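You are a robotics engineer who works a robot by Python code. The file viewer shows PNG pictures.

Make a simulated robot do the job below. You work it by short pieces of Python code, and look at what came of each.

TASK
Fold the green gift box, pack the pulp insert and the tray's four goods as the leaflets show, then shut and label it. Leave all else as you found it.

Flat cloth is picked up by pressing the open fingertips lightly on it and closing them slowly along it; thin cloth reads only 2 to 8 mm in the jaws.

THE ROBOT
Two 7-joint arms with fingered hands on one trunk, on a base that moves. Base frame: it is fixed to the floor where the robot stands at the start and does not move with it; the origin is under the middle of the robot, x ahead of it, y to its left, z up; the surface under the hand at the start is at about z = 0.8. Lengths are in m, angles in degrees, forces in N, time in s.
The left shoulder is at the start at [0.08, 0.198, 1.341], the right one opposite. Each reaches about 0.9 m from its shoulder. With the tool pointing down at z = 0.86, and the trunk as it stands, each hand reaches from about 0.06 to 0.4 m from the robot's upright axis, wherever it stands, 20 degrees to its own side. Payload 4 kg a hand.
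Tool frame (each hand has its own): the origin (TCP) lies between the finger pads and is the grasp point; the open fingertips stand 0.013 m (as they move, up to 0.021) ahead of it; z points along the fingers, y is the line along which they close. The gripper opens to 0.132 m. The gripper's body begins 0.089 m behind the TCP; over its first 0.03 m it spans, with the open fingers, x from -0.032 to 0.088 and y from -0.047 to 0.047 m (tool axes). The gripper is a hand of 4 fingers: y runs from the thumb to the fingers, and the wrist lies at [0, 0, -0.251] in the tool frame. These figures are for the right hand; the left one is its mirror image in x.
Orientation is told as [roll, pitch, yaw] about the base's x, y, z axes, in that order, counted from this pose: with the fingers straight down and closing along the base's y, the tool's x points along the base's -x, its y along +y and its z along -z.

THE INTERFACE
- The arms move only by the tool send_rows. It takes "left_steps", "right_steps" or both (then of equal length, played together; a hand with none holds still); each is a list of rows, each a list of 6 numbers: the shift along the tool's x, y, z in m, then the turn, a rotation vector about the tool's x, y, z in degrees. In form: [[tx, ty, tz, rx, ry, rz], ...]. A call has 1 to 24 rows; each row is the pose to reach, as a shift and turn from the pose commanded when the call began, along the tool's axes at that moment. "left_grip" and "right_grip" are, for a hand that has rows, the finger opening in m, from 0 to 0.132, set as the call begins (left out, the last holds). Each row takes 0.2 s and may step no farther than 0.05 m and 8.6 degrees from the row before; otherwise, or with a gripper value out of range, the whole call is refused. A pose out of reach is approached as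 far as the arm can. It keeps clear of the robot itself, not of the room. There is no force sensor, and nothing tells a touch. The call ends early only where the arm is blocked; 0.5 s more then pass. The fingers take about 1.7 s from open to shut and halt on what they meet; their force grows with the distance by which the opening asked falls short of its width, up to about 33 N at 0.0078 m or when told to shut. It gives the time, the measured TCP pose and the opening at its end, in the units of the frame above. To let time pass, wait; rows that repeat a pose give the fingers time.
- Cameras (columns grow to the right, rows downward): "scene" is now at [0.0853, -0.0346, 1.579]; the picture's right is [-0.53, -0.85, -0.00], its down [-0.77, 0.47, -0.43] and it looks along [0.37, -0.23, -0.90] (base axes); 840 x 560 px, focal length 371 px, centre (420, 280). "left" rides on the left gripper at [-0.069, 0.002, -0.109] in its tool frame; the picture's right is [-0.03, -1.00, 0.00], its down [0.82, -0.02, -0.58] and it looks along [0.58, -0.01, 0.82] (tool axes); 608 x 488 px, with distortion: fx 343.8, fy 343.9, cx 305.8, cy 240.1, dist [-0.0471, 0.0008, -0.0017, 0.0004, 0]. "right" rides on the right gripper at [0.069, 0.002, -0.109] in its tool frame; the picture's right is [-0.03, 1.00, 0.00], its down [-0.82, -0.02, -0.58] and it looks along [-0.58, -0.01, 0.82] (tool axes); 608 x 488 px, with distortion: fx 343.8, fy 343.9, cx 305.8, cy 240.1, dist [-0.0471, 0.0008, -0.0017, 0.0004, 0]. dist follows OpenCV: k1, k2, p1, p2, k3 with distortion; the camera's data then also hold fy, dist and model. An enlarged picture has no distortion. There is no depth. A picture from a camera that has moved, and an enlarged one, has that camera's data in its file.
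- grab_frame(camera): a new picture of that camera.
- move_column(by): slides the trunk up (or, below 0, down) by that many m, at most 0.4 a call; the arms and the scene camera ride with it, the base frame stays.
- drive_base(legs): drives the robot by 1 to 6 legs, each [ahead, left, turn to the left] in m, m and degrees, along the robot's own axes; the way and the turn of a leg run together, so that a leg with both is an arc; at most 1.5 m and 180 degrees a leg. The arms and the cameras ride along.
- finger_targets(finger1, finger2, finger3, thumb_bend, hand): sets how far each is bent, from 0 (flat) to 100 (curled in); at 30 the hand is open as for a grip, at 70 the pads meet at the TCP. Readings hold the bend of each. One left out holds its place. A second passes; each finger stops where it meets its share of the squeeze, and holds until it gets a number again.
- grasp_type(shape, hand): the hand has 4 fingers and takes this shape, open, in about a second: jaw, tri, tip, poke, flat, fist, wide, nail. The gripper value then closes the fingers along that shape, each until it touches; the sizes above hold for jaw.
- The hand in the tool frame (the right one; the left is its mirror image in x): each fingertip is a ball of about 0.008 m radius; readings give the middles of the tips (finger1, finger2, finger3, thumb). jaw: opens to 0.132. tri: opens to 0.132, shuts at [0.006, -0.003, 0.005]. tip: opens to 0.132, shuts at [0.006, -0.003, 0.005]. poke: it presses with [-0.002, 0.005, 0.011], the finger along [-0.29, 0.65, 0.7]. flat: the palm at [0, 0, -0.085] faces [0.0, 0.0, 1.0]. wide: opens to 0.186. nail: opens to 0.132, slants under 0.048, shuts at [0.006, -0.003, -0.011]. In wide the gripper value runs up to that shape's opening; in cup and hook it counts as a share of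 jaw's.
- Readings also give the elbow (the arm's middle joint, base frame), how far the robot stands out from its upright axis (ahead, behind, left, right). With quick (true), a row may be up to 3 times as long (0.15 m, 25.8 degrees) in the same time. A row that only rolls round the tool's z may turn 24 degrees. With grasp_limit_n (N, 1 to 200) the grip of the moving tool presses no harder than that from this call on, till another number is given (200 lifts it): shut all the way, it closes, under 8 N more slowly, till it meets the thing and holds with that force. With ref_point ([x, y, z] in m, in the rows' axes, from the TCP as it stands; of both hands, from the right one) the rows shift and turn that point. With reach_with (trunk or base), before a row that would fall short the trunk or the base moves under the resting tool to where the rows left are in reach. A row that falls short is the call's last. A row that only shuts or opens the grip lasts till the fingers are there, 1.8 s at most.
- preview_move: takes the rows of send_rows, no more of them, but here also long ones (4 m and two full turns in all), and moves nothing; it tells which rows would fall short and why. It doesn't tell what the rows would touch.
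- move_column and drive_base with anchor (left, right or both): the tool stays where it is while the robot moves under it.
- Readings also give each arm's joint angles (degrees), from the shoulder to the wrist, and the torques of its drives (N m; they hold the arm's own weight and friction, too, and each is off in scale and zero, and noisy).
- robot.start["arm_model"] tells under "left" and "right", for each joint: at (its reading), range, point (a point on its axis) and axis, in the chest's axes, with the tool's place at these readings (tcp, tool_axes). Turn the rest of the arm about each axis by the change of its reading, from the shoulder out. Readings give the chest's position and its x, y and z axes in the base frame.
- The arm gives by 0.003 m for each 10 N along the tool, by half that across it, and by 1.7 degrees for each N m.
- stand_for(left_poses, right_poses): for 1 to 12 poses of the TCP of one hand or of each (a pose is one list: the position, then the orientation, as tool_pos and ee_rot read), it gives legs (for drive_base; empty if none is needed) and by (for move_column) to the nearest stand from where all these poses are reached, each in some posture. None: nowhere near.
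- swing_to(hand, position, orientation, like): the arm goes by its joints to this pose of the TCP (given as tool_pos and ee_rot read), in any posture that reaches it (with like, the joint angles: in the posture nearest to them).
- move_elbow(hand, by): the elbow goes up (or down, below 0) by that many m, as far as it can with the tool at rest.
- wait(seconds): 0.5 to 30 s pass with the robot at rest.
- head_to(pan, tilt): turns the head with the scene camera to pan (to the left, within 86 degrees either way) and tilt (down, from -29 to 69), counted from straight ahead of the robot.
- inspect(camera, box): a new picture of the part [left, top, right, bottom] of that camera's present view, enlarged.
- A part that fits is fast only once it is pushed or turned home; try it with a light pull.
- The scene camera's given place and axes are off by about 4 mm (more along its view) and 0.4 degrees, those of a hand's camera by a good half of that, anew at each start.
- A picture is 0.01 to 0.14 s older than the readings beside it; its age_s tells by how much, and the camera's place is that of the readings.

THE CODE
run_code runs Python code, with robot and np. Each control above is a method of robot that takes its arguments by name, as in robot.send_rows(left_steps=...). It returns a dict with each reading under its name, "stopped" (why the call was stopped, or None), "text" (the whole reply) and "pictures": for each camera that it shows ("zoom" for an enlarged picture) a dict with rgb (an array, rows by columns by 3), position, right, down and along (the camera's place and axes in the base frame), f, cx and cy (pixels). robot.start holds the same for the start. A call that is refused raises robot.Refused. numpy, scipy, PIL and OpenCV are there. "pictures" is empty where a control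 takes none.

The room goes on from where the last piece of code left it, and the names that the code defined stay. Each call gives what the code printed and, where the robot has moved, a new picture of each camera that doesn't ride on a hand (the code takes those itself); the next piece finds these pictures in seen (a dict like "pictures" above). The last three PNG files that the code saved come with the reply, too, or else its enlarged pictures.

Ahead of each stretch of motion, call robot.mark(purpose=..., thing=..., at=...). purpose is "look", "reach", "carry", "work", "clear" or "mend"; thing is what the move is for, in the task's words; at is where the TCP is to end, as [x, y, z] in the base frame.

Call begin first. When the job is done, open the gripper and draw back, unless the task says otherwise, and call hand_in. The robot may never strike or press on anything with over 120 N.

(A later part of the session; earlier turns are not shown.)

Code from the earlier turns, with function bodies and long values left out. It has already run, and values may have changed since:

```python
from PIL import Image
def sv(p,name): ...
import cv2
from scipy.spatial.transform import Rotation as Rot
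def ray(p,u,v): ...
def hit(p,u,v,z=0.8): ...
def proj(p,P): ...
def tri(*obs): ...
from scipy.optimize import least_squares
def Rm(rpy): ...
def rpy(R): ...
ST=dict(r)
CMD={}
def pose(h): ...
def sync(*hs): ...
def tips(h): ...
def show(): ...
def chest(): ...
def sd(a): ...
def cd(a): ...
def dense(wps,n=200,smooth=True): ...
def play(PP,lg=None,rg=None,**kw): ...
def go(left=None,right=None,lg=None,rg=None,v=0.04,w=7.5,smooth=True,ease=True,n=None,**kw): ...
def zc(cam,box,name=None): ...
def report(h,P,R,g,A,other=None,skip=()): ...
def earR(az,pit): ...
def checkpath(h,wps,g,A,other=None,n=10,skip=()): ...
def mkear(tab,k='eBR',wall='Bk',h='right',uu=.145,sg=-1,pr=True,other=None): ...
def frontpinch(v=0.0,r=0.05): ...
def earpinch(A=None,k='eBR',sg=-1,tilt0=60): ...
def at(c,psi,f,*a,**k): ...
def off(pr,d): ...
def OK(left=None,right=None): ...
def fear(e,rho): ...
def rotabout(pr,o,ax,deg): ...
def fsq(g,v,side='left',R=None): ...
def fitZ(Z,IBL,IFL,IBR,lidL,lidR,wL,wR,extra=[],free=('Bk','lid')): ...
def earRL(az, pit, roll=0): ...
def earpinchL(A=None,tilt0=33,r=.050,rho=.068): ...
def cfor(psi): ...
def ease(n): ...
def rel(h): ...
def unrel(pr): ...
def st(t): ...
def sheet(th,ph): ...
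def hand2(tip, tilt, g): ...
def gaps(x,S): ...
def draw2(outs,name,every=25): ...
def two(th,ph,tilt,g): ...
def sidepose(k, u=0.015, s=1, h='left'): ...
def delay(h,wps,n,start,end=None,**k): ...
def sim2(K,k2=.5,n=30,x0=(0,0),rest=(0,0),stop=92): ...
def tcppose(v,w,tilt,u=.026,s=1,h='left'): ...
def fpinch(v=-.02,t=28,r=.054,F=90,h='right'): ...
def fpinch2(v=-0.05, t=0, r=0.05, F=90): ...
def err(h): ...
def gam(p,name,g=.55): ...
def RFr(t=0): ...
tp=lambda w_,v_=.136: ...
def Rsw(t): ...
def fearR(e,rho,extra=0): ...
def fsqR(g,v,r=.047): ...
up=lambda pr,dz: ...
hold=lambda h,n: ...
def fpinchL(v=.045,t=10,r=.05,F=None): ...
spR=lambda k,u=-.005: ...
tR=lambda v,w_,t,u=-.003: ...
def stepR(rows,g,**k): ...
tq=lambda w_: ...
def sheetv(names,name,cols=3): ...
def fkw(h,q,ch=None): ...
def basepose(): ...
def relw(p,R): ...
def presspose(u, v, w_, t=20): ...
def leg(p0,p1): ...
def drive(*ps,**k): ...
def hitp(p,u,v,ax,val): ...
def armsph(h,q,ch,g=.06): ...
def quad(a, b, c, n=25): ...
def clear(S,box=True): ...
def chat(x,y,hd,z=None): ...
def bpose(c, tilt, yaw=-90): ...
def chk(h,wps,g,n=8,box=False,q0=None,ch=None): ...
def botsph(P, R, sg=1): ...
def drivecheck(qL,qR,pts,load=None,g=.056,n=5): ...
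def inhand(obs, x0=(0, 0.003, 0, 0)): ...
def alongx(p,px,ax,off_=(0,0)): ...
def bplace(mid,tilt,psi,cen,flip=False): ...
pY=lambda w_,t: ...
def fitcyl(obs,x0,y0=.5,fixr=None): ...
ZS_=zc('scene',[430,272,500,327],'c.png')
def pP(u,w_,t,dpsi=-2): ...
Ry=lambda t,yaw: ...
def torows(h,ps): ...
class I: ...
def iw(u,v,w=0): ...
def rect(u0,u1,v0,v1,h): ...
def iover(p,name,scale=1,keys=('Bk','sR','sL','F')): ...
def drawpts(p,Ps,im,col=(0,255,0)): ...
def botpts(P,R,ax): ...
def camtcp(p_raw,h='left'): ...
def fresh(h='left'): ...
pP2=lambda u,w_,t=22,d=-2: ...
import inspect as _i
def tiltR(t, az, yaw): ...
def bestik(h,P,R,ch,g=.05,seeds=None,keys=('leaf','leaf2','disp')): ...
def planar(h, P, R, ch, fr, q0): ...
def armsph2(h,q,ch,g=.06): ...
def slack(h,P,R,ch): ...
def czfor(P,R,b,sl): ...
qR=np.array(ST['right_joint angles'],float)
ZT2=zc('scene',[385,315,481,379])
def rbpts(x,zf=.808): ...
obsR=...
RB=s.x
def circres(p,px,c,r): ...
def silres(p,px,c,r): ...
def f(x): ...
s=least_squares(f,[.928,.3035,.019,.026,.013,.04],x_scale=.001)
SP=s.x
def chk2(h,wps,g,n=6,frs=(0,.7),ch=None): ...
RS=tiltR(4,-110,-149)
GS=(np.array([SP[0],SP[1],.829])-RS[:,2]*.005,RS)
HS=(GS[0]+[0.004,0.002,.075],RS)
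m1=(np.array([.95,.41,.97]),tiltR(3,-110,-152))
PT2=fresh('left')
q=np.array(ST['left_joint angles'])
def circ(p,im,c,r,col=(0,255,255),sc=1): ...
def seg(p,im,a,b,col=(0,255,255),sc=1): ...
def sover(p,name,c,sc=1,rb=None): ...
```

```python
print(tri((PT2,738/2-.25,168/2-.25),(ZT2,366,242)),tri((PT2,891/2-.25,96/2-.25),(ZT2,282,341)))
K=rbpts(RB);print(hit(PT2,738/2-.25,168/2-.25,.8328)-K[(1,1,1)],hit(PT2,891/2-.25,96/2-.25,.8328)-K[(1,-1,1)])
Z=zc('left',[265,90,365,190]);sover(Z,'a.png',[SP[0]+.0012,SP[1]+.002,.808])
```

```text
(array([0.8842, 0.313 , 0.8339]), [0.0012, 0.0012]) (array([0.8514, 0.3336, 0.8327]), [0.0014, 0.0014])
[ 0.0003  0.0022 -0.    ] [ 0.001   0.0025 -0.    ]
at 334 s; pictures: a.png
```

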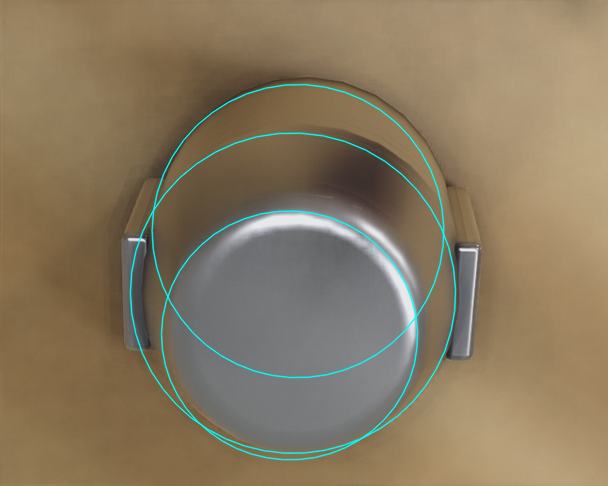

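```python
SC=np.array([.9278,.310,.808]);e=pose('left')[0]-CMD['left'][0];print(e)
GS=(SC+[0,0,.021]-RS[:,2]*.005-e*[1,1,0],RS)
r=go(left=[(GS[0]+[0,0,.035],RS),GS],lg=.05,v=.02);show()
PT3=fresh('left');print(pose('left')[0],tips('left').round(4))
q=np.array(ST['left_joint angles']);print(clear(armsph2('left',q,chest(),.05),False),ST['left_elbow'])
sover(PT3,'a.png',SC,2)
```

```text
[-0.0013  0.0019 -0.0007]
left [0.93   0.3086 0.8348] [2.4, -3.2, -149.2] grip 0.05 err [0.0008 0.0002 0.0008] q [-8.0, 39.4, 18.9, 17.6, 31.0, -90.9, -19.0]
right [ 0.3417 -0.4398  1.0239] [27.9, 0.0, -173.3] grip 0.0 err [ 0.0006 -0.0016 -0.0014] q [87.9, -25.0, 84.6, 50.0, 35.4, -98.7, 19.9]
base [0.2968, 0.2799, -6.4] chest [0.2968, 0.2733, 1.3837] stopped None t 336.0
[0.9291 0.3087 0.8349] [[0.9294 0.2727 0.8319]
 [0.9612 0.2897 0.8296]
 [0.9285 0.346  0.8276]
 [0.897  0.3276 0.8303]]
{'leaf': 0.034, 'leaf2': 0.109, 'disp': 0.265} [0.6554, 0.3968, 1.1963]
at 336 s; pictures: scene, a.png
```

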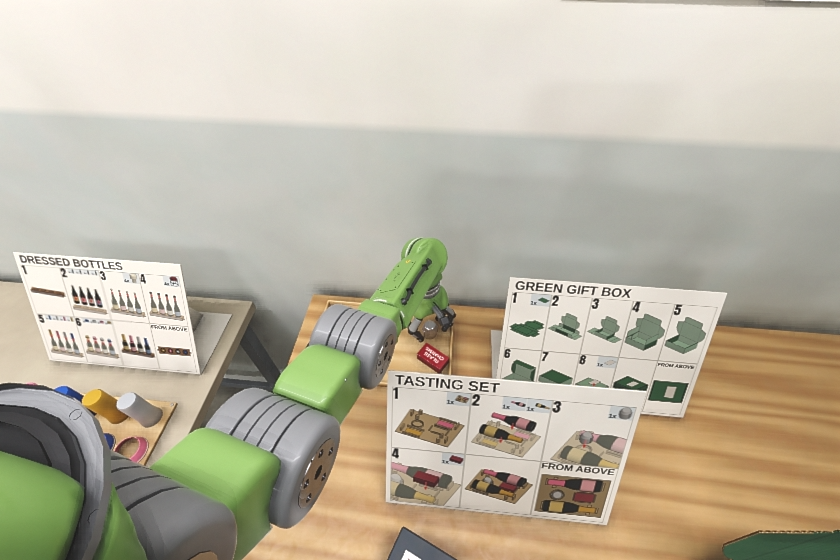

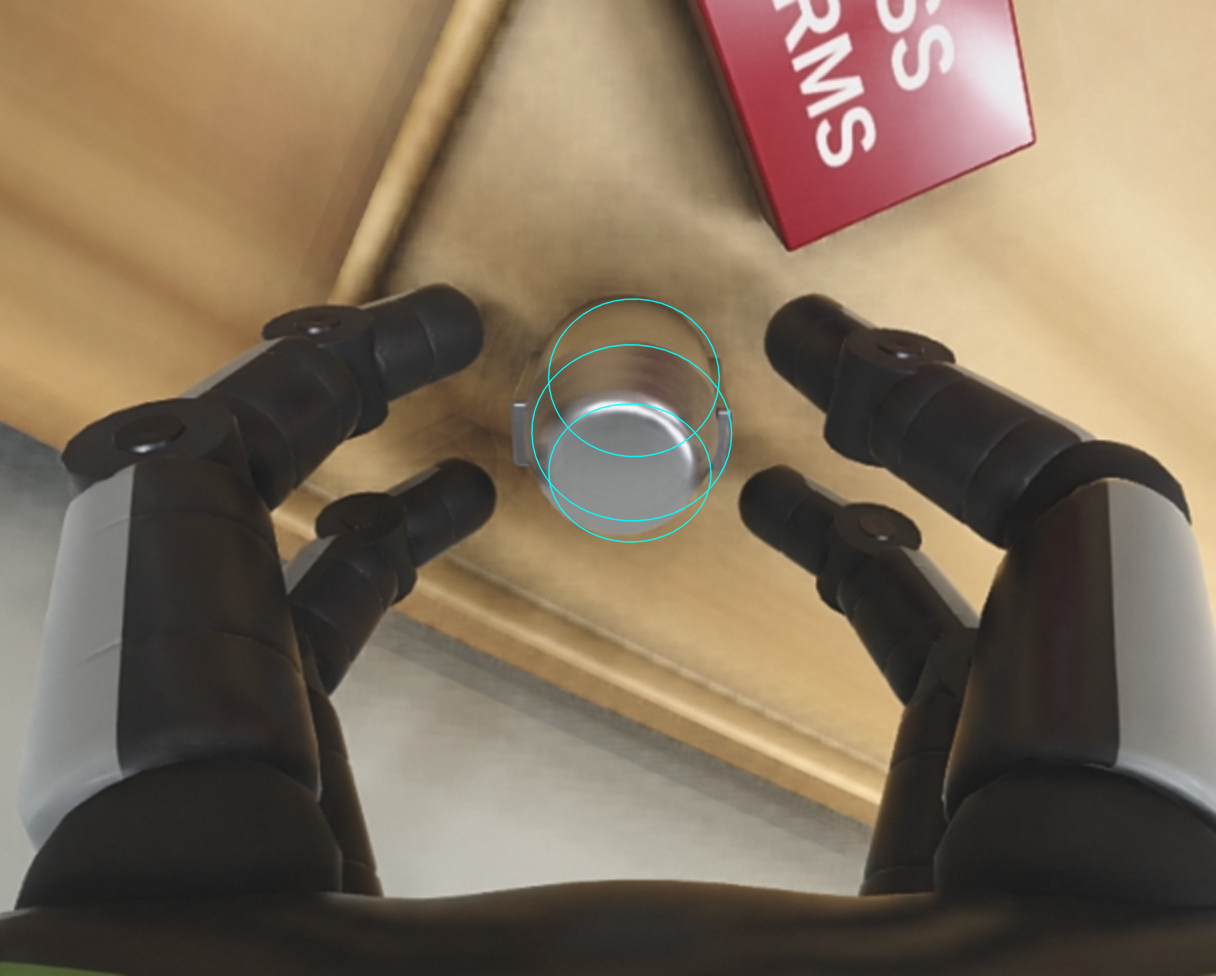

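```python
G2=(GS[0]+[-.0008,0,-.0012],RS)
r=play(dict(left=[G2]*6),0.0,grasp_limit_n=14);show();print(ST['left_fingertips'])
PT4=fresh('left');print(pose('left')[0],tips('left').round(4))
sover(PT4,'a.png',SC,2)
```

```text
left [0.9296 0.3087 0.8331] [2.4, -3.0, -149.1] grip 0.0172 err [0.0012 0.0003 0.0003] q [-8.0, 39.6, 18.4, 17.6, 30.8, -90.5, -19.1]
right [ 0.3417 -0.4398  1.0239] [27.9, 0.0, -173.3] grip 0.0 err [ 0.0006 -0.0016 -0.0014] q [87.9, -25.0, 84.6, 50.0, 35.4, -98.7, 19.9]
base [0.2968, 0.2799, -6.4] chest [0.2966, 0.2733, 1.3837] stopped None t 337.6
[[-0.0181, 0.0169, 0.0046], [0.0179, 0.0165, 0.0044], [0.0181, -0.0165, 0.0051], [-0.0175, -0.0149, 0.0043]]
[0.9282 0.3092 0.8323] [[0.9212 0.2851 0.8294]
 [0.9519 0.3038 0.8277]
 [0.9351 0.3322 0.8256]
 [0.9054 0.3127 0.8284]]
at 338 s; pictures: scene, a.png
```

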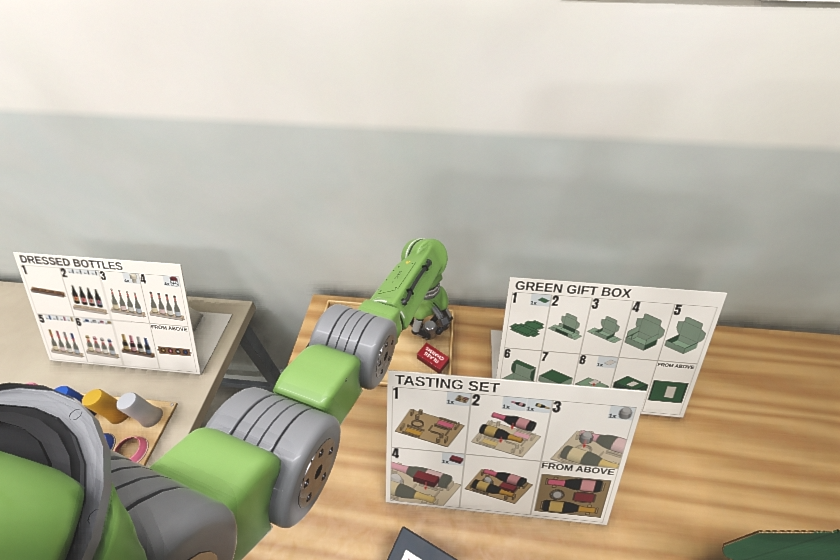

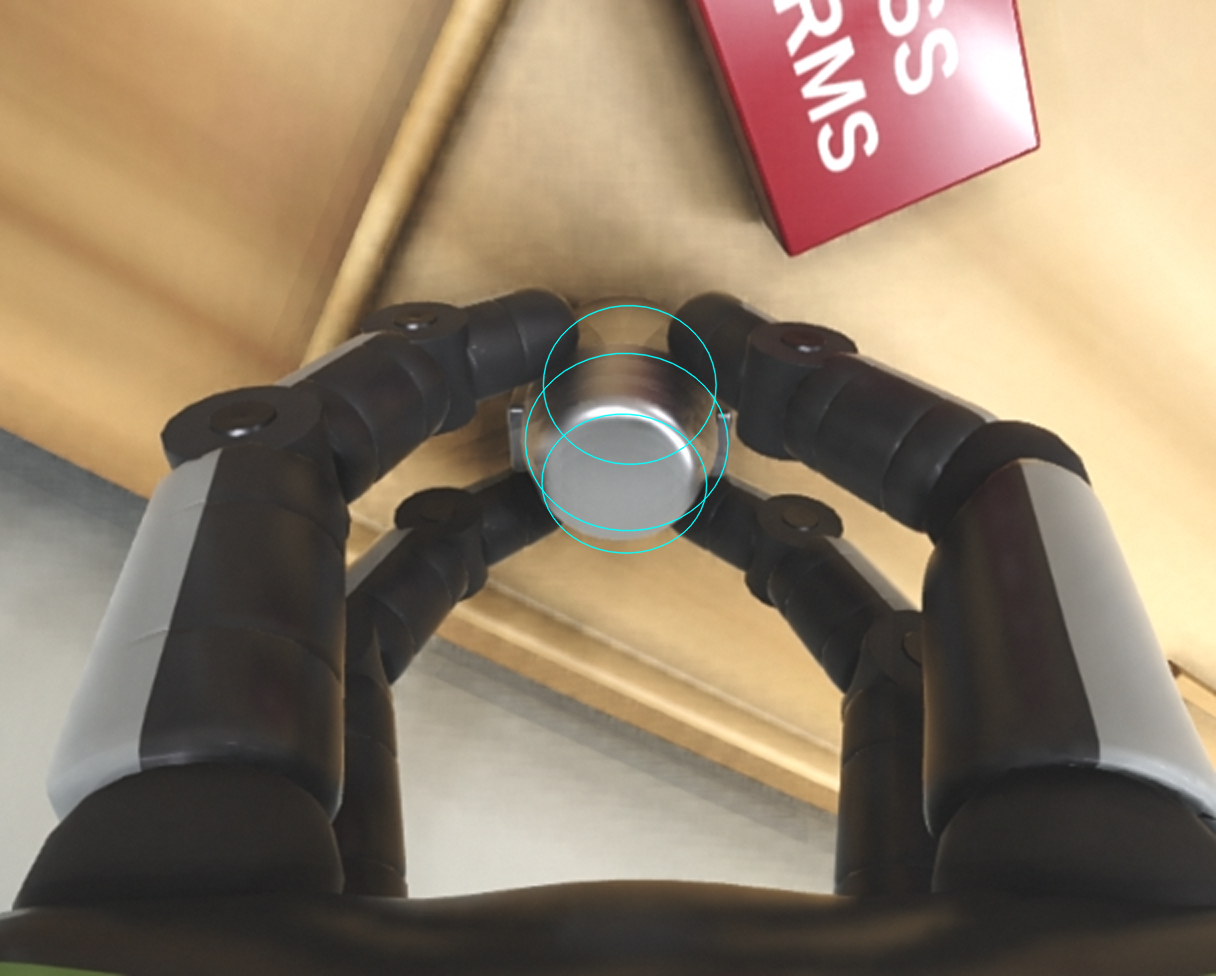

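```python
Pg,Rg=pose('left');sb=Rg.T@(np.array([.9284,.3085,.808])-Pg);sa=Rg.T@np.array([0,0,1.]);print(sb,sa)
def stsph(P,R): return np.array([np.r_[P+R@(sb+sa*.018),.026]])
T2=relw([.53,.16,1.14],Ry(14,-160))
w1=(G2[0]+[0,.003,.05],RS);w2=(np.array([.915,.345,1.0]),tiltR(6,-40,-154))
chk2('left',[w1,w2,T2],.017,n=10,frs=(.7,2.))
print(OK(left=[w1,w2,T2]))
q,e=planar('left',*T2,chest(),2.,np.array(ST['left_joint angles']));print(q.round(0),e)
BS=(.05,0.0,-27)
drivecheck(q,qR,[list(BS)],load=stsph,g=.017)
ring=iw(0,.055,0);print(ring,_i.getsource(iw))
ch=chat(*BS);print(fkw('left',q,ch)[0])
for dz in(.025,.12,.25):
    q2,e=planar('left',ring+[0,0,dz],Rm([0,0,180]),ch,2.,q);print(q2.round(0),e,clear(armsph2('left',q2,ch,.017)))
```

```text
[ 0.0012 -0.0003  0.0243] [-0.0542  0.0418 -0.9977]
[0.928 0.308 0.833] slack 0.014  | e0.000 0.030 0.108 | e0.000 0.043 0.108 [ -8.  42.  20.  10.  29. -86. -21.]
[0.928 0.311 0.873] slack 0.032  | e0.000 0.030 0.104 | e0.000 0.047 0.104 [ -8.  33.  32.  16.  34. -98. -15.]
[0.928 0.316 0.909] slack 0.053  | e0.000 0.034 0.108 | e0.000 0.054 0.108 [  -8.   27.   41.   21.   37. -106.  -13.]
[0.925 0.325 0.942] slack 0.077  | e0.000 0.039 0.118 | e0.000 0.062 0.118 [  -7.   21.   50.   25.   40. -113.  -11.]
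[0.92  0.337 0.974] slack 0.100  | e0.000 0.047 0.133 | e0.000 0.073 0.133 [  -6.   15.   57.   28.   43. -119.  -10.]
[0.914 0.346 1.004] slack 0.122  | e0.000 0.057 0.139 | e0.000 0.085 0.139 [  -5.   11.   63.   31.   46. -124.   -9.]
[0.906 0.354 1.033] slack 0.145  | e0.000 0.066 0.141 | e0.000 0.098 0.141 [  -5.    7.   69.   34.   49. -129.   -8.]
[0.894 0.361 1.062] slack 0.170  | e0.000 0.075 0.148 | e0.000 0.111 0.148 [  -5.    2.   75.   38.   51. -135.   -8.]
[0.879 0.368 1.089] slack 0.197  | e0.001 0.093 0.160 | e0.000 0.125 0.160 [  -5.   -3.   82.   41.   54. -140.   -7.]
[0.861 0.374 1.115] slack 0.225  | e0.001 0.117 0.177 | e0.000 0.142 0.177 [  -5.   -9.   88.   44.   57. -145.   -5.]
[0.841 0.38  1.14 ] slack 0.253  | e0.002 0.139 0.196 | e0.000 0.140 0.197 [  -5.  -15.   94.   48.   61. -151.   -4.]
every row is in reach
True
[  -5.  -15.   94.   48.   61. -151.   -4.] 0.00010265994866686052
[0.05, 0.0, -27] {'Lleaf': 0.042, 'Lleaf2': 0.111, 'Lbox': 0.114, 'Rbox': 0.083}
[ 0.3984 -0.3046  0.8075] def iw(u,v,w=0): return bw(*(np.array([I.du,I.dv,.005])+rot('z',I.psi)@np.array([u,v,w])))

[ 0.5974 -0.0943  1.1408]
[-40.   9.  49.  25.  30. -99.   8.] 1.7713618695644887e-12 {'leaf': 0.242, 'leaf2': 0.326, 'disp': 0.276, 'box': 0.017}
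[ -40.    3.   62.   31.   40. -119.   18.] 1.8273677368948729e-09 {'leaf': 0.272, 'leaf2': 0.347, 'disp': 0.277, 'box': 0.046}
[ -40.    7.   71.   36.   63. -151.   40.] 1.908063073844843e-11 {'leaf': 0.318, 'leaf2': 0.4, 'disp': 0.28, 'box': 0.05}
at 338 s; pictures: scene
```

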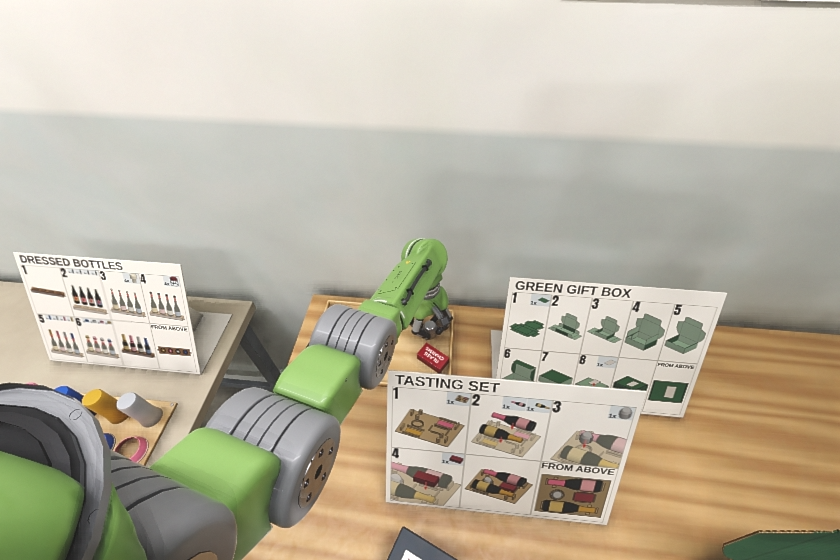

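```python
T2=relw([.56,.17,1.14],Ry(27,-160));w2=(np.array([.92,.345,1.0]),tiltR(10,-30,-154))
q,e=planar('left',*T2,chest(),2.,np.array(ST['left_joint angles']));print(q.round(0),e)
drivecheck(q,qR,[list(BS)],load=stsph,g=.017)
if OK(left=[w1,w2,T2]):
    robot.mark(purpose='carry',thing='stopper',at=list(map(float,ring+[0,0,.025])))
    r=go(left=[w1,w2,T2],v=.03,w=6);show()
    PT5=fresh('left');sv(PT5,'a.png')
```

```text
[  -4.  -23.   94.   56.   42. -125.  -23.] 0.0006602396253696985
[0.05, 0.0, -27] {'Lleaf': 0.042, 'Lleaf2': 0.082, 'Lbox': 0.128, 'Rbox': 0.083}
every row is in reach
left [0.8711 0.3858 1.1391] [10.0, 25.1, -164.2] grip 0.0162 err [-0.0012 -0.0006 -0.0009] q [-3.6, -20.1, 87.0, 63.6, 45.6, -130.1, -20.2]
right [ 0.3417 -0.4397  1.024 ] [27.9, 0.0, -173.3] grip 0.0 err [ 0.0006 -0.0015 -0.0013] q [87.7, -24.9, 84.6, 49.9, 35.2, -98.7, 20.0]
base [0.2968, 0.2799, -6.4] chest [0.2954, 0.2735, 1.3838] stopped None t 340.5
at 340 s; pictures: scene, a.png
```

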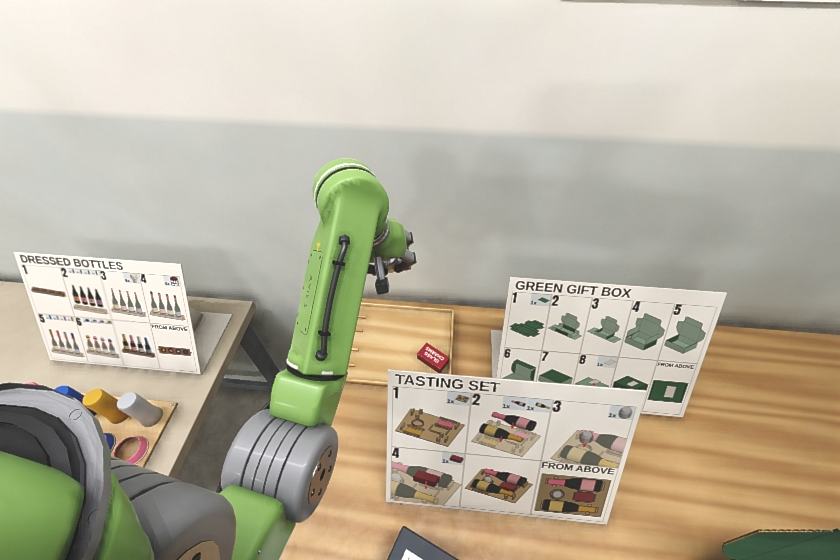

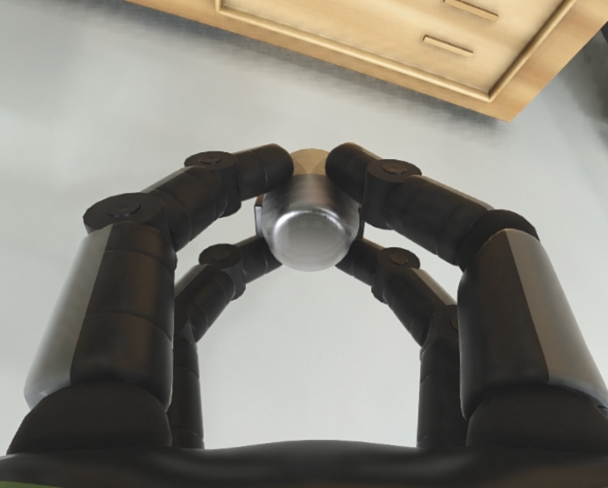

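```python
q=np.array(ST['left_joint angles'],float);drivecheck(q,qR,[list(BS)],load=stsph,g=.017)
r=drive(list(BS));sync();show()
Z=zc('scene',[500,330,740,490]);iover(Z,'a.png')
```

```text
[0.05, 0.0, -27] {'Lleaf': 0.042, 'Lleaf2': 0.085, 'Lbox': 0.128, 'Rbox': 0.083}
left [ 0.6242 -0.1076  1.1412] [9.7, 25.5, 175.2] grip 0.0162 err [0. 0. 0.] q [-3.7, -20.1, 86.9, 63.7, 45.3, -130.0, -20.3]
right [-0.1613 -0.6935  1.0226] [27.8, 0.0, 166.1] grip 0.0 err [0. 0. 0.] q [87.8, -24.9, 84.6, 49.9, 35.3, -98.7, 20.0]
base [0.0474, -0.0057, -26.8] chest [0.0472, -0.011, 1.3842] stopped None t 343.5
at 343 s; pictures: scene, a.png
```

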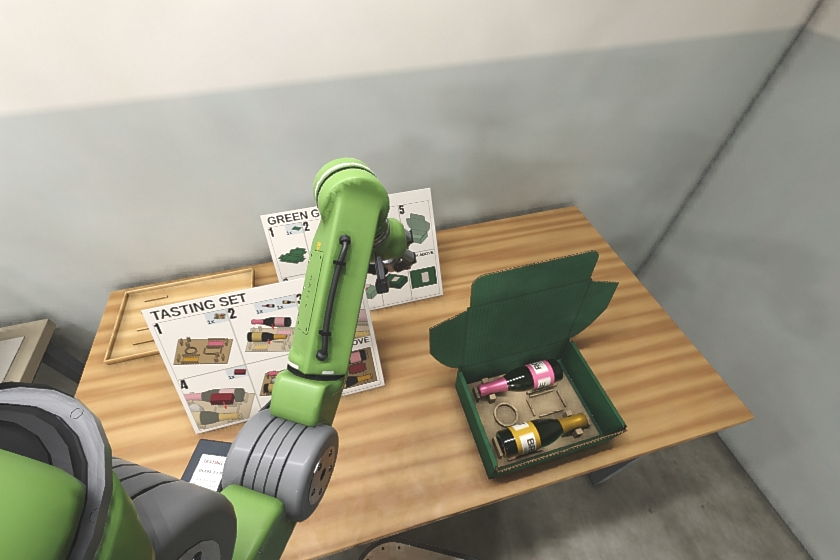

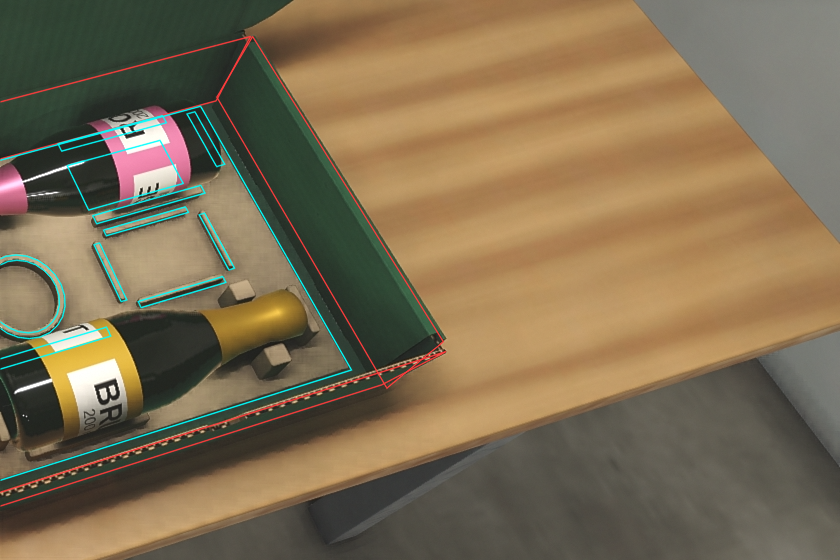

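```python
def circ3(p,im,c,ax,r,col=(0,255,255),sc=1):
    ax=np.array(ax)/np.linalg.norm(ax);e1=np.cross(ax,[1,.3,0]);e1/=np.linalg.norm(e1);e2=np.cross(ax,e1)
    a=np.linspace(0,2*np.pi,49)[:,None];uv=proj(p,np.array(c)+r*(np.cos(a)*e1+np.sin(a)*e2));cv2.polylines(im,[(((uv+.5)*sc-.5)*8).astype(np.int32)],False,col,1,cv2.LINE_AA,3)
def stover(p,P,R,im=None,sc=1,sb_=None,sa_=None):
    sb_=sb if sb_ is None else sb_;sa_=sa if sa_ is None else sa_
    im=cv2.resize(p['rgb'],None,fx=sc,fy=sc,interpolation=cv2.INTER_CUBIC) if im is None else im
    for r_,h in[(SP[2],0),(SP[2],SP[3]),(SP[4],SP[5])]: circ3(p,im,P+R@(sb_+sa_*h),R@sa_,r_,sc=sc)
    return im
p=fresh('left');P,R=pose('left')
Z=zc('left',[230,135,390,290]);g=dict(Z);g['rgb']=np.clip((Z['rgb']/255.)**.7*280,0,255).astype(np.uint8)
Image.fromarray(stover(g,P,R)).save('a.png')
crop=lambda p_:cv2.resize(p_['rgb'][135:290,230:390],None,fx=4,fy=4,interpolation=cv2.INTER_CUBIC)
Image.fromarray(np.hstack([crop(PT4),crop(p)])).save('b.png')
```

```text
at 343 s; pictures: a.png, b.png
```

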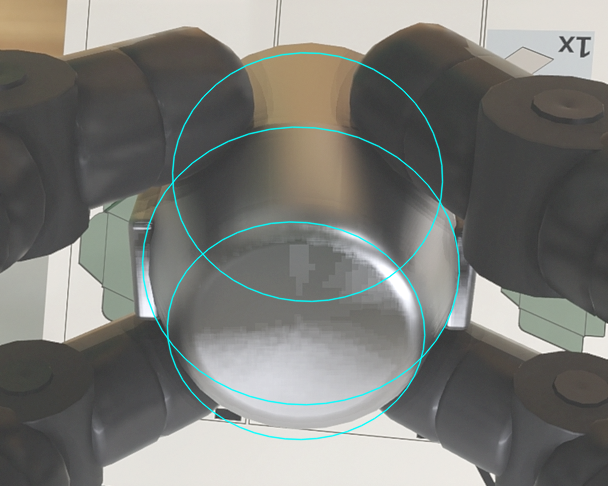

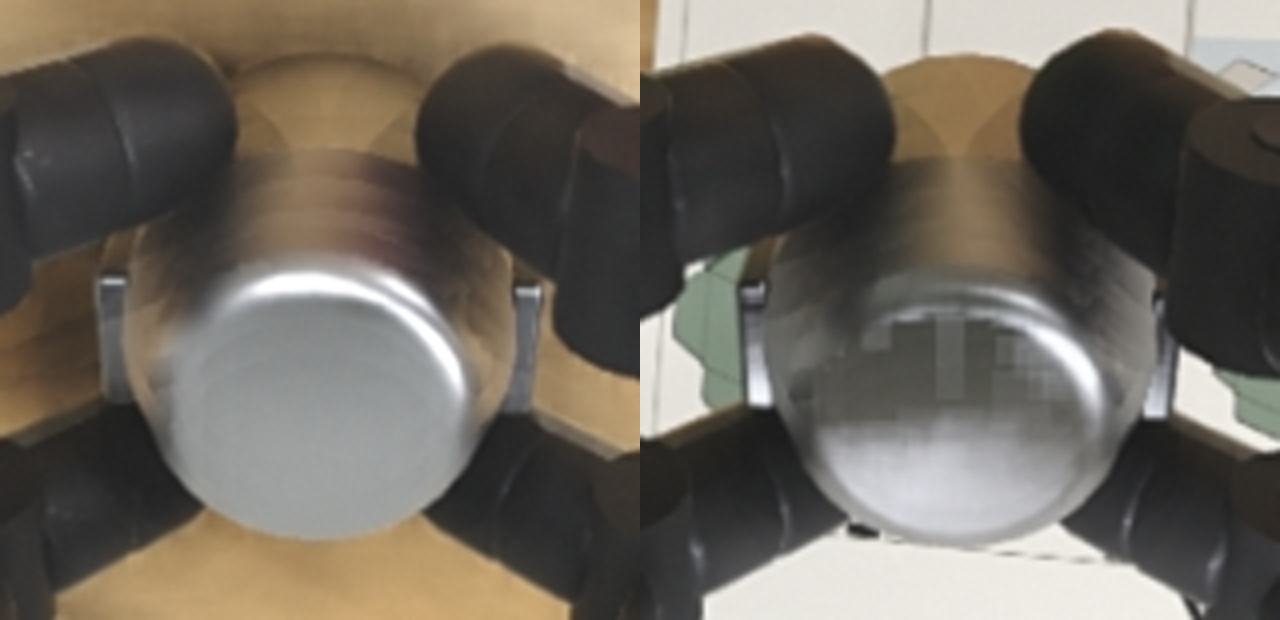

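```python
print(ST['left_fingertips'],ST['left_bend'])
sb=sb+np.array([.0003,-.0003,0])
def RforAxis(yaw):
    R=Rm([0,0,yaw]);a=R@sa;v=np.cross(a,[0,0,1]);return Rot.from_rotvec(v/np.linalg.norm(v)*np.arcsin(np.linalg.norm(v))).as_matrix()@R
RP=RforAxis(180.6);print(rpy(RP))
spose=lambda h,d=(0,0):(ring+[d[0],d[1],h]-RP@sb,RP)
m1=(np.array([.50,-.10,1.11]),Ry(16,-178));m2=(np.array([.405,-.23,1.0]),Ry(4,180))
H1=spose(.075)
q=chk('left',[m1,m2,H1],.017,n=10,box=True)
print(OK(left=[m1,m2,H1]))
for h in(.075,.03,0): print(h,report('left',*spose(h),.017,{}),report('left',*spose(h),.04,{}))
```

```text
[[-0.018, 0.0142, 0.0037], [0.0179, 0.0162, 0.0049], [0.0176, -0.016, 0.0052], [-0.0199, -0.012, 0.0036]] [67.0, 65.0, 65.0, 66.0]
[   2.4014   -3.1051 -179.4651]
0.0000 [ 0.624 -0.108  1.141] [  -4.  -20.   87.   64.   45. -130.  -20.] {'leaf': 0.089, 'leaf2': 0.228, 'disp': 0.255, 'box': 0.119}
0.0000 [ 0.58  -0.102  1.136] [  -9.  -29.   93.   65.   45. -137.  -10.] {'leaf': 0.113, 'leaf2': 0.267, 'disp': 0.26, 'box': 0.095}
0.0000 [ 0.54  -0.1    1.125] [ -14.  -33.   94.   69.   49. -147.    3.] {'leaf': 0.142, 'leaf2': 0.3, 'disp': 0.258, 'box': 0.071}
0.0000 [ 0.505 -0.1    1.113] [ -18.  -36.   94.   71.   55. -157.   18.] {'leaf': 0.165, 'leaf2': 0.326, 'disp': 0.257, 'box': 0.059}
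0.0000 [ 0.476 -0.109  1.096] [ -22.  -39.   94.   72.   59. -160.   25.] {'leaf': 0.183, 'leaf2': 0.345, 'disp': 0.255, 'box': 0.047}
0.0000 [ 0.447 -0.138  1.072] [ -28.  -37.   92.   68.   58. -157.   29.] {'leaf': 0.203, 'leaf2': 0.361, 'disp': 0.255, 'box': 0.031}
0.0000 [ 0.423 -0.178  1.043] [ -33.  -31.   87.   63.   57. -153.   31.] {'leaf': 0.224, 'leaf2': 0.371, 'disp': 0.255, 'box': 0.05}
0.0000 [ 0.408 -0.217  1.013] [ -36.  -22.   79.   57.   54. -147.   30.] {'leaf': 0.242, 'leaf2': 0.373, 'disp': 0.257, 'box': 0.052}
0.0000 [ 0.403 -0.247  0.981] [ -37.  -13.   70.   54.   52. -140.   27.] {'leaf': 0.251, 'leaf2': 0.365, 'disp': 0.256, 'box': 0.047}
0.0000 [ 0.399 -0.276  0.946] [ -37.   -6.   61.   50.   49. -131.   23.] {'leaf': 0.257, 'leaf2': 0.353, 'disp': 0.257, 'box': 0.044}
0.0000 [ 0.398 -0.304  0.907] [ -37.    3.   50.   46.   46. -121.   17.] {'leaf': 0.261, 'leaf2': 0.341, 'disp': 0.262, 'box': 0.038}
every row is in reach
True
0.075 {} {}
0.03 {} {}
0 {} {}
at 343 s; pictures: scene
```

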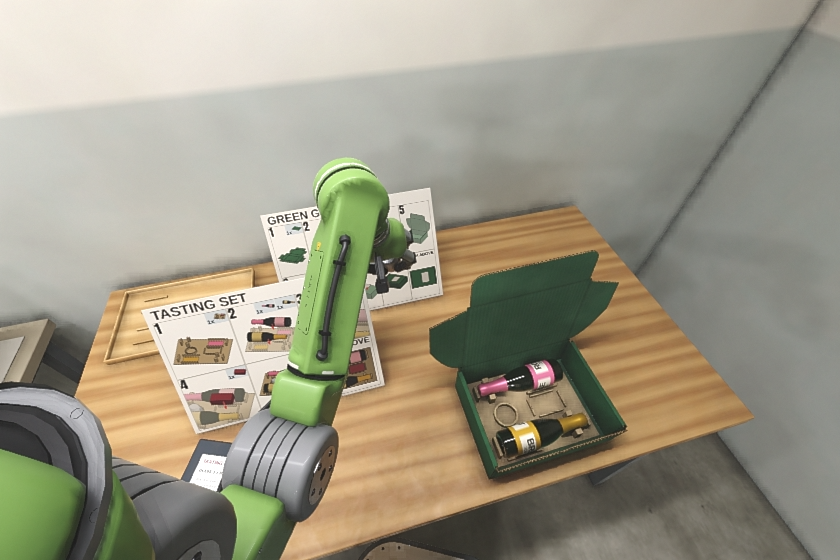

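```python
m1=(np.array([.52,-.075,1.05]),tiltR(18,-20,-180));m2=(np.array([.42,-.16,.975]),tiltR(10,-40,180))
H1=spose(.068)
q=chk('left',[m1,m2,H1],.017,n=10,box=True)
if OK(left=[m1,m2,H1]):
    r=go(left=[m1,m2,H1],v=.035,w=6);show();print(ST['left_fingertips'])
    PB1=fresh('left');P,R=pose('left');print(P-H1[0])
    Z=zc('left',[205,70,415,290]);g=dict(Z);g['rgb']=np.clip((Z['rgb']/255.)**.7*280,0,255).astype(np.uint8)
    im=stover(g,P,R)
    for r_ in(.023,.0265): circ(g,im,ring+[0,0,.0105],r_,col=(255,0,0))
    Image.fromarray(im).save('a.png');iover(PB1,'b.png',2)
    Z2=zc('scene',[470,375,560,435]);iover(Z2,'c.png')
```

```text
0.0000 [ 0.624 -0.108  1.141] [  -4.  -20.   87.   64.   45. -130.  -20.] {'leaf': 0.089, 'leaf2': 0.228, 'disp': 0.255, 'box': 0.119}
0.0000 [ 0.591 -0.087  1.111] [  -4.  -30.   88.   71.   45. -131.  -17.] {'leaf': 0.088, 'leaf2': 0.246, 'disp': 0.24, 'box': 0.094}
0.0000 [ 0.558 -0.077  1.082] [  -6.  -38.   87.   76.   44. -131.  -14.] {'leaf': 0.101, 'leaf2': 0.264, 'disp': 0.234, 'box': 0.066}
0.0000 [ 0.526 -0.075  1.055] [  -9.  -44.   86.   79.   42. -130.   -9.] {'leaf': 0.116, 'leaf2': 0.283, 'disp': 0.231, 'box': 0.048}
0.0000 [ 0.491 -0.084  1.03 ] [ -14.  -48.   85.   81.   42. -129.   -5.] {'leaf': 0.134, 'leaf2': 0.304, 'disp': 0.231, 'box': 0.035}
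0.0000 [ 0.454 -0.111  1.006] [ -21.  -49.   84.   79.   41. -127.    2.] {'leaf': 0.159, 'leaf2': 0.328, 'disp': 0.23, 'box': 0.028}
0.0000 [ 0.426 -0.146  0.984] [ -27.  -46.   83.   74.   41. -125.    7.] {'leaf': 0.182, 'leaf2': 0.344, 'disp': 0.227, 'box': 0.046}
0.0000 [ 0.414 -0.179  0.962] [ -31.  -38.   80.   65.   41. -124.   10.] {'leaf': 0.196, 'leaf2': 0.346, 'disp': 0.227, 'box': 0.047}
0.0000 [ 0.406 -0.217  0.941] [ -34.  -27.   76.   56.   42. -122.   13.] {'leaf': 0.213, 'leaf2': 0.345, 'disp': 0.233, 'box': 0.042}
0.0000 [ 0.4   -0.258  0.92 ] [ -36.  -15.   69.   46.   42. -120.   14.] {'leaf': 0.234, 'leaf2': 0.343, 'disp': 0.25, 'box': 0.024}
0.0000 [ 0.398 -0.304  0.9  ] [ -37.    1.   58.   35.   42. -115.   13.] {'leaf': 0.259, 'leaf2': 0.339, 'disp': 0.268, 'box': 0.038}
every row is in reach
left [ 0.3981 -0.3027  0.9   ] [2.2, -3.1, -179.8] grip 0.0161 err [-0.0001  0.0015  0.0001] q [-37.5, -0.6, 61.7, 33.6, 41.9, -114.9, 12.9]
right [-0.1612 -0.6937  1.023 ] [27.9, 0.0, 166.2] grip 0.0 err [ 0.0001 -0.0002  0.0004] q [87.8, -25.8, 86.7, 48.6, 35.2, -98.5, 19.9]
base [0.0474, -0.0057, -26.8] chest [0.0488, -0.01, 1.3808] stopped None t 346.9
[[-0.018, 0.0142, 0.0037], [0.0179, 0.0162, 0.0049], [0.0176, -0.016, 0.0052], [-0.0199, -0.012, 0.0036]]
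[-0.0003  0.001   0.0001]
at 347 s; pictures: scene, a.png, b.png, c.png
```

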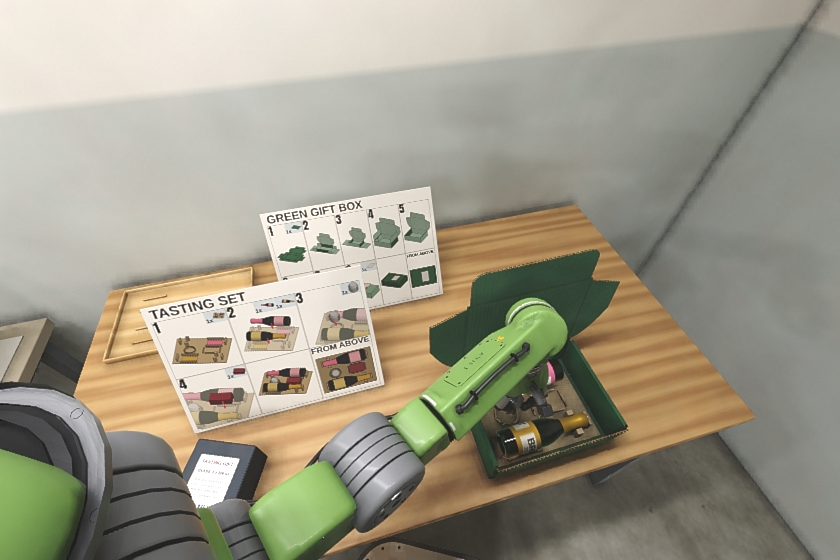

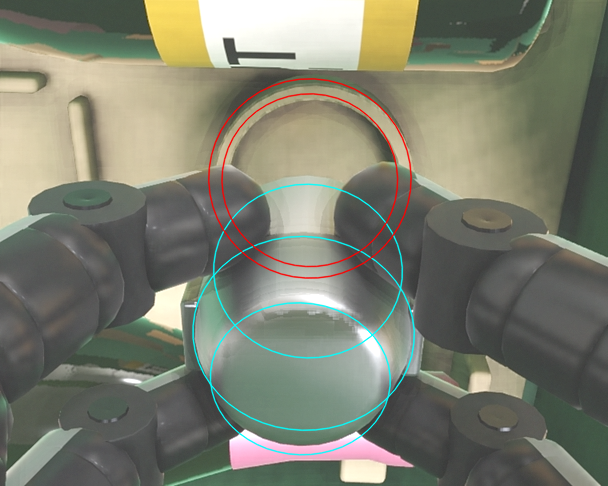

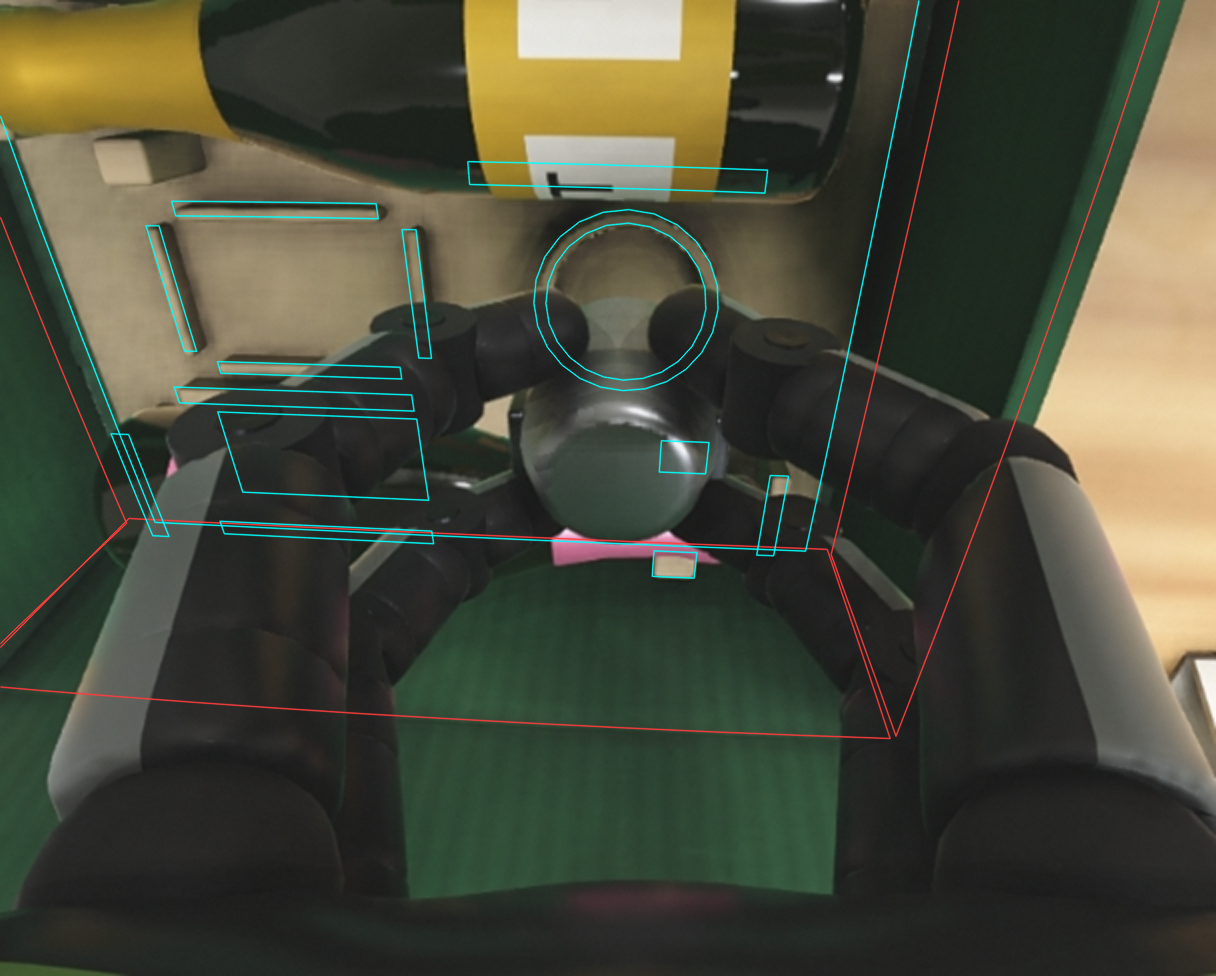

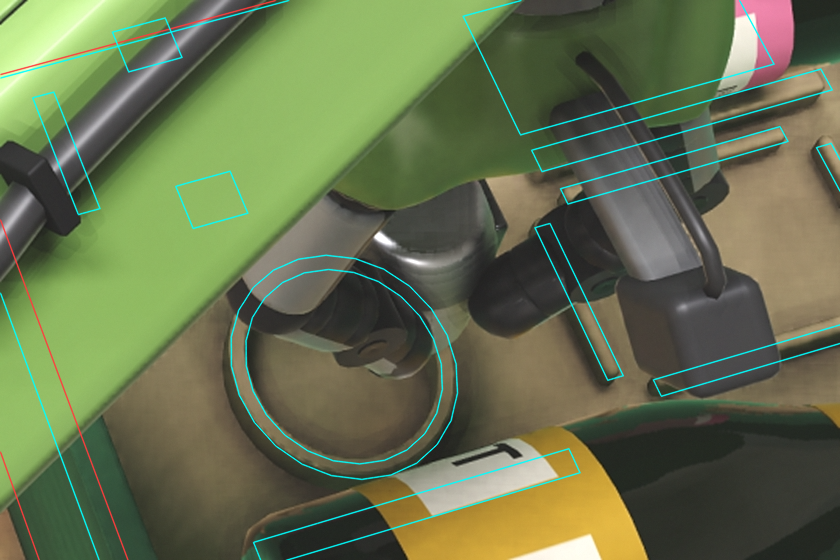

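```python
d=(.0025,.0001)
r=go(left=[spose(.04,d),spose(.016,d)],v=.018);show()
PB2=fresh('left');P,R=pose('left');print(P-CMD['left'][0])
Z=zc('left',[215,100,405,290]);g=dict(Z);g['rgb']=np.clip((Z['rgb']/255.)**.7*280,0,255).astype(np.uint8)
sv(g,'b.png')
im=stover(g,P,R)
for r_ in(.023,.0265): circ(g,im,ring+[0.001,0.001,.0105],r_,col=(255,0,0))
Image.fromarray(im).save('a.png')
Z2=zc('scene',[470,385,545,435]);gam(Z2,'c.png',.7)
```

```text
left [ 0.4014 -0.3031  0.8462] [2.3, -3.1, -179.7] grip 0.0161 err [ 0.0007  0.001  -0.0017] q [-37.1, 2.9, 52.4, 32.4, 37.0, -105.0, 7.1]
right [-0.1613 -0.6937  1.0231] [27.9, 0.0, 166.2] grip 0.0 err [ 0.     -0.0002  0.0005] q [87.8, -25.7, 86.7, 48.5, 35.2, -98.4, 19.9]
base [0.0474, -0.0057, -26.8] chest [0.0487, -0.0097, 1.3808] stopped None t 348.0
[ 0.0012  0.0017 -0.0007]
at 348 s; pictures: scene, b.png, a.png, c.png
```

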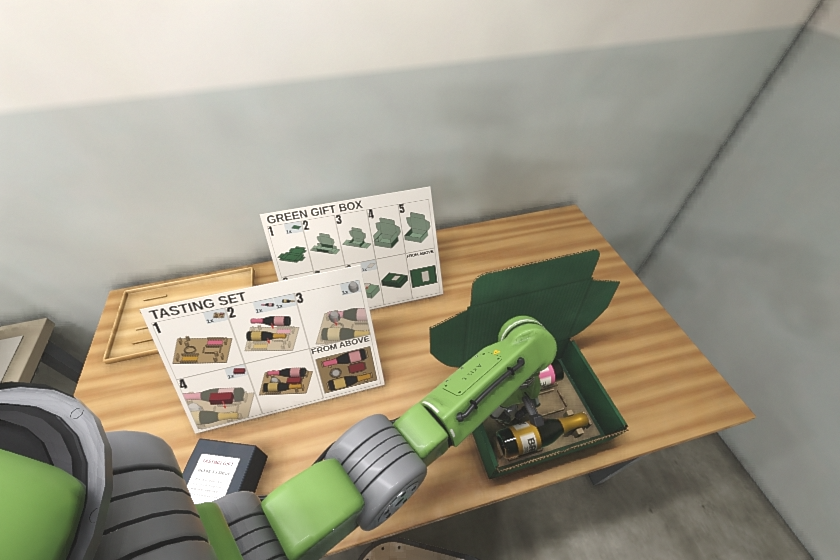

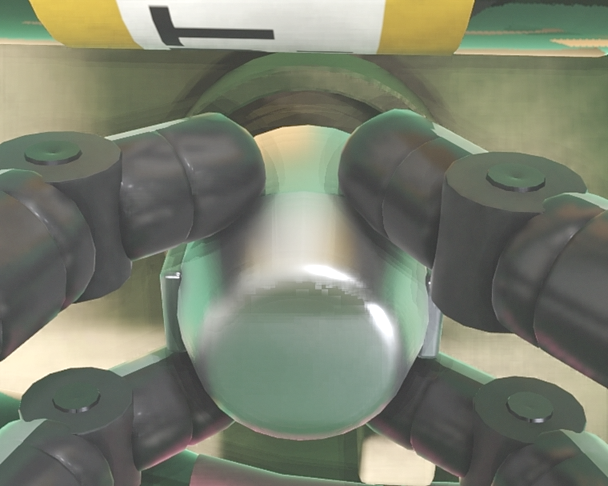

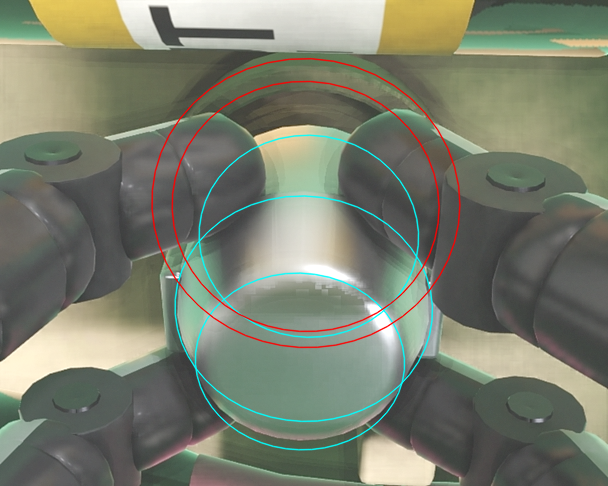

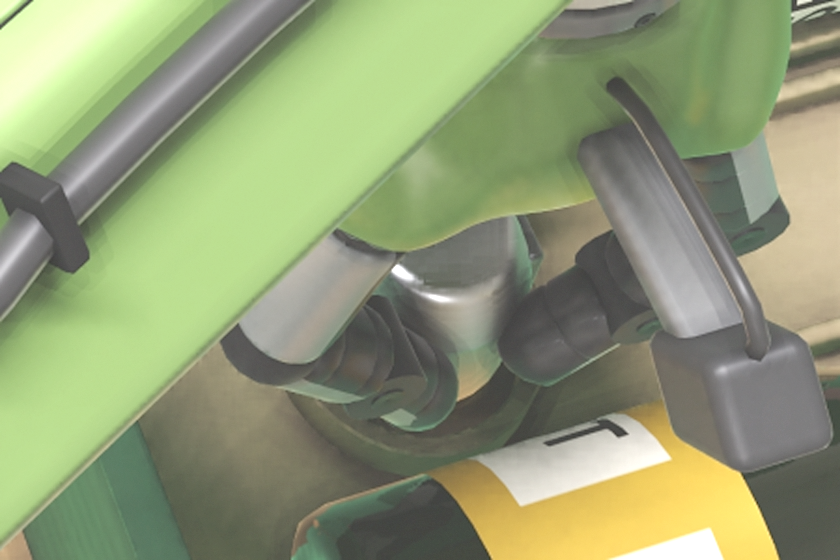

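```python
d=(.0028,-.0002)
r=play(dict(left=[spose(h,d) for h in(.012,.007,.003,.001)]));show()
PB3=fresh('left');P,R=pose('left');print(P-CMD['left'][0],tips('left')[:,2]-ring[2])
Z=zc('left',[215,100,405,290]);gam(Z,'b.png',.7)
```

```text
left [ 0.4022 -0.3047  0.8336] [2.5, -3.0, -179.6] grip 0.0164 err [ 0.0012 -0.0003  0.0007] q [-37.1, 4.3, 49.8, 31.8, 35.7, -102.3, 5.8]
right [-0.1615 -0.6935  1.0233] [27.9, 0.0, 166.2] grip 0.0 err [-0.0002  0.      0.0007] q [87.8, -25.7, 86.7, 48.5, 35.2, -98.4, 19.9]
base [0.0474, -0.0057, -26.8] chest [0.0475, -0.0097, 1.3801] stopped None t 349.0
[0.     0.0013 0.0019] [0.0251 0.0221 0.0223 0.0242]
at 349 s; pictures: scene, b.png
```

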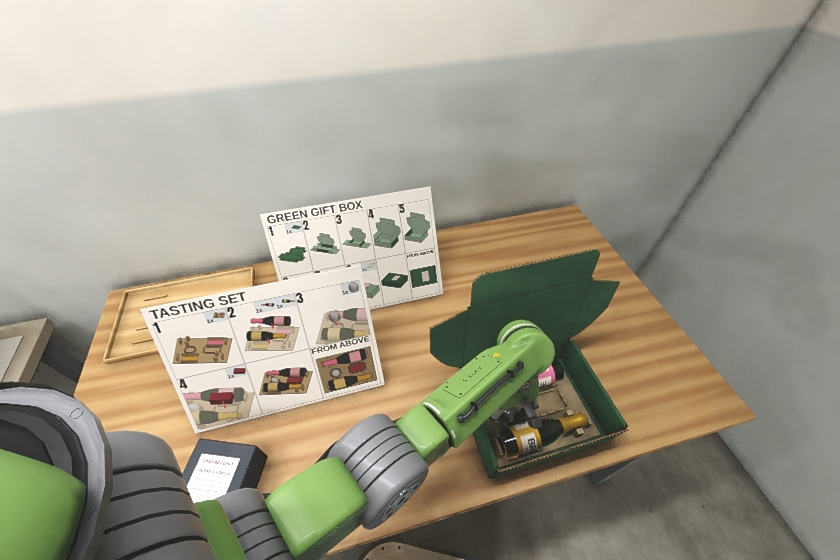

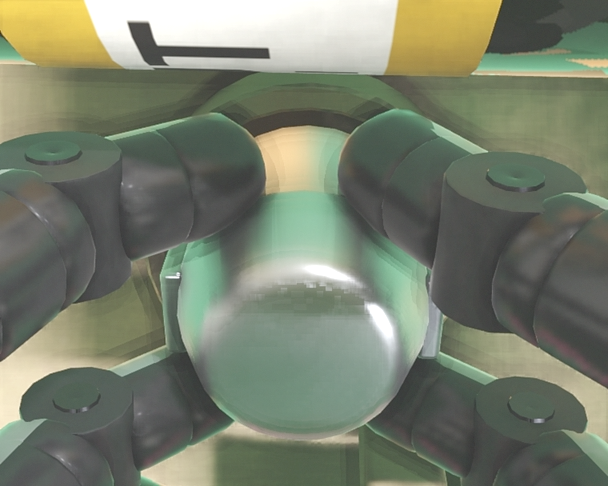

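```python
a=spose(0,d)
robot.mark(purpose='clear',thing='stopper',at=list(map(float,a[0]+[0,0,.075])))
r=play(dict(left=[a]*3+[up(a,.003),up(a,.01),up(a,.022),up(a,.04),up(a,.06),up(a,.075)]),.042,grasp_limit_n=200);show()
PB4=fresh('left');iover(PB4,'a.png',2)
```

```text
left [ 0.4038 -0.304   0.9069] [2.5, -3.1, -179.8] grip 0.0418 err [0.0028 0.0004 0.    ] q [-37.0, -0.5, 62.9, 32.8, 42.2, -115.3, 12.7]
right [-0.1613 -0.6937  1.0232] [27.9, 0.0, 166.2] grip 0.0 err [ 0.     -0.0002  0.0006] q [87.7, -25.7, 86.7, 48.5, 35.2, -98.5, 19.9]
base [0.0474, -0.0057, -26.8] chest [0.0477, -0.0099, 1.38] stopped None t 351.3
at 351 s; pictures: scene, a.png
```

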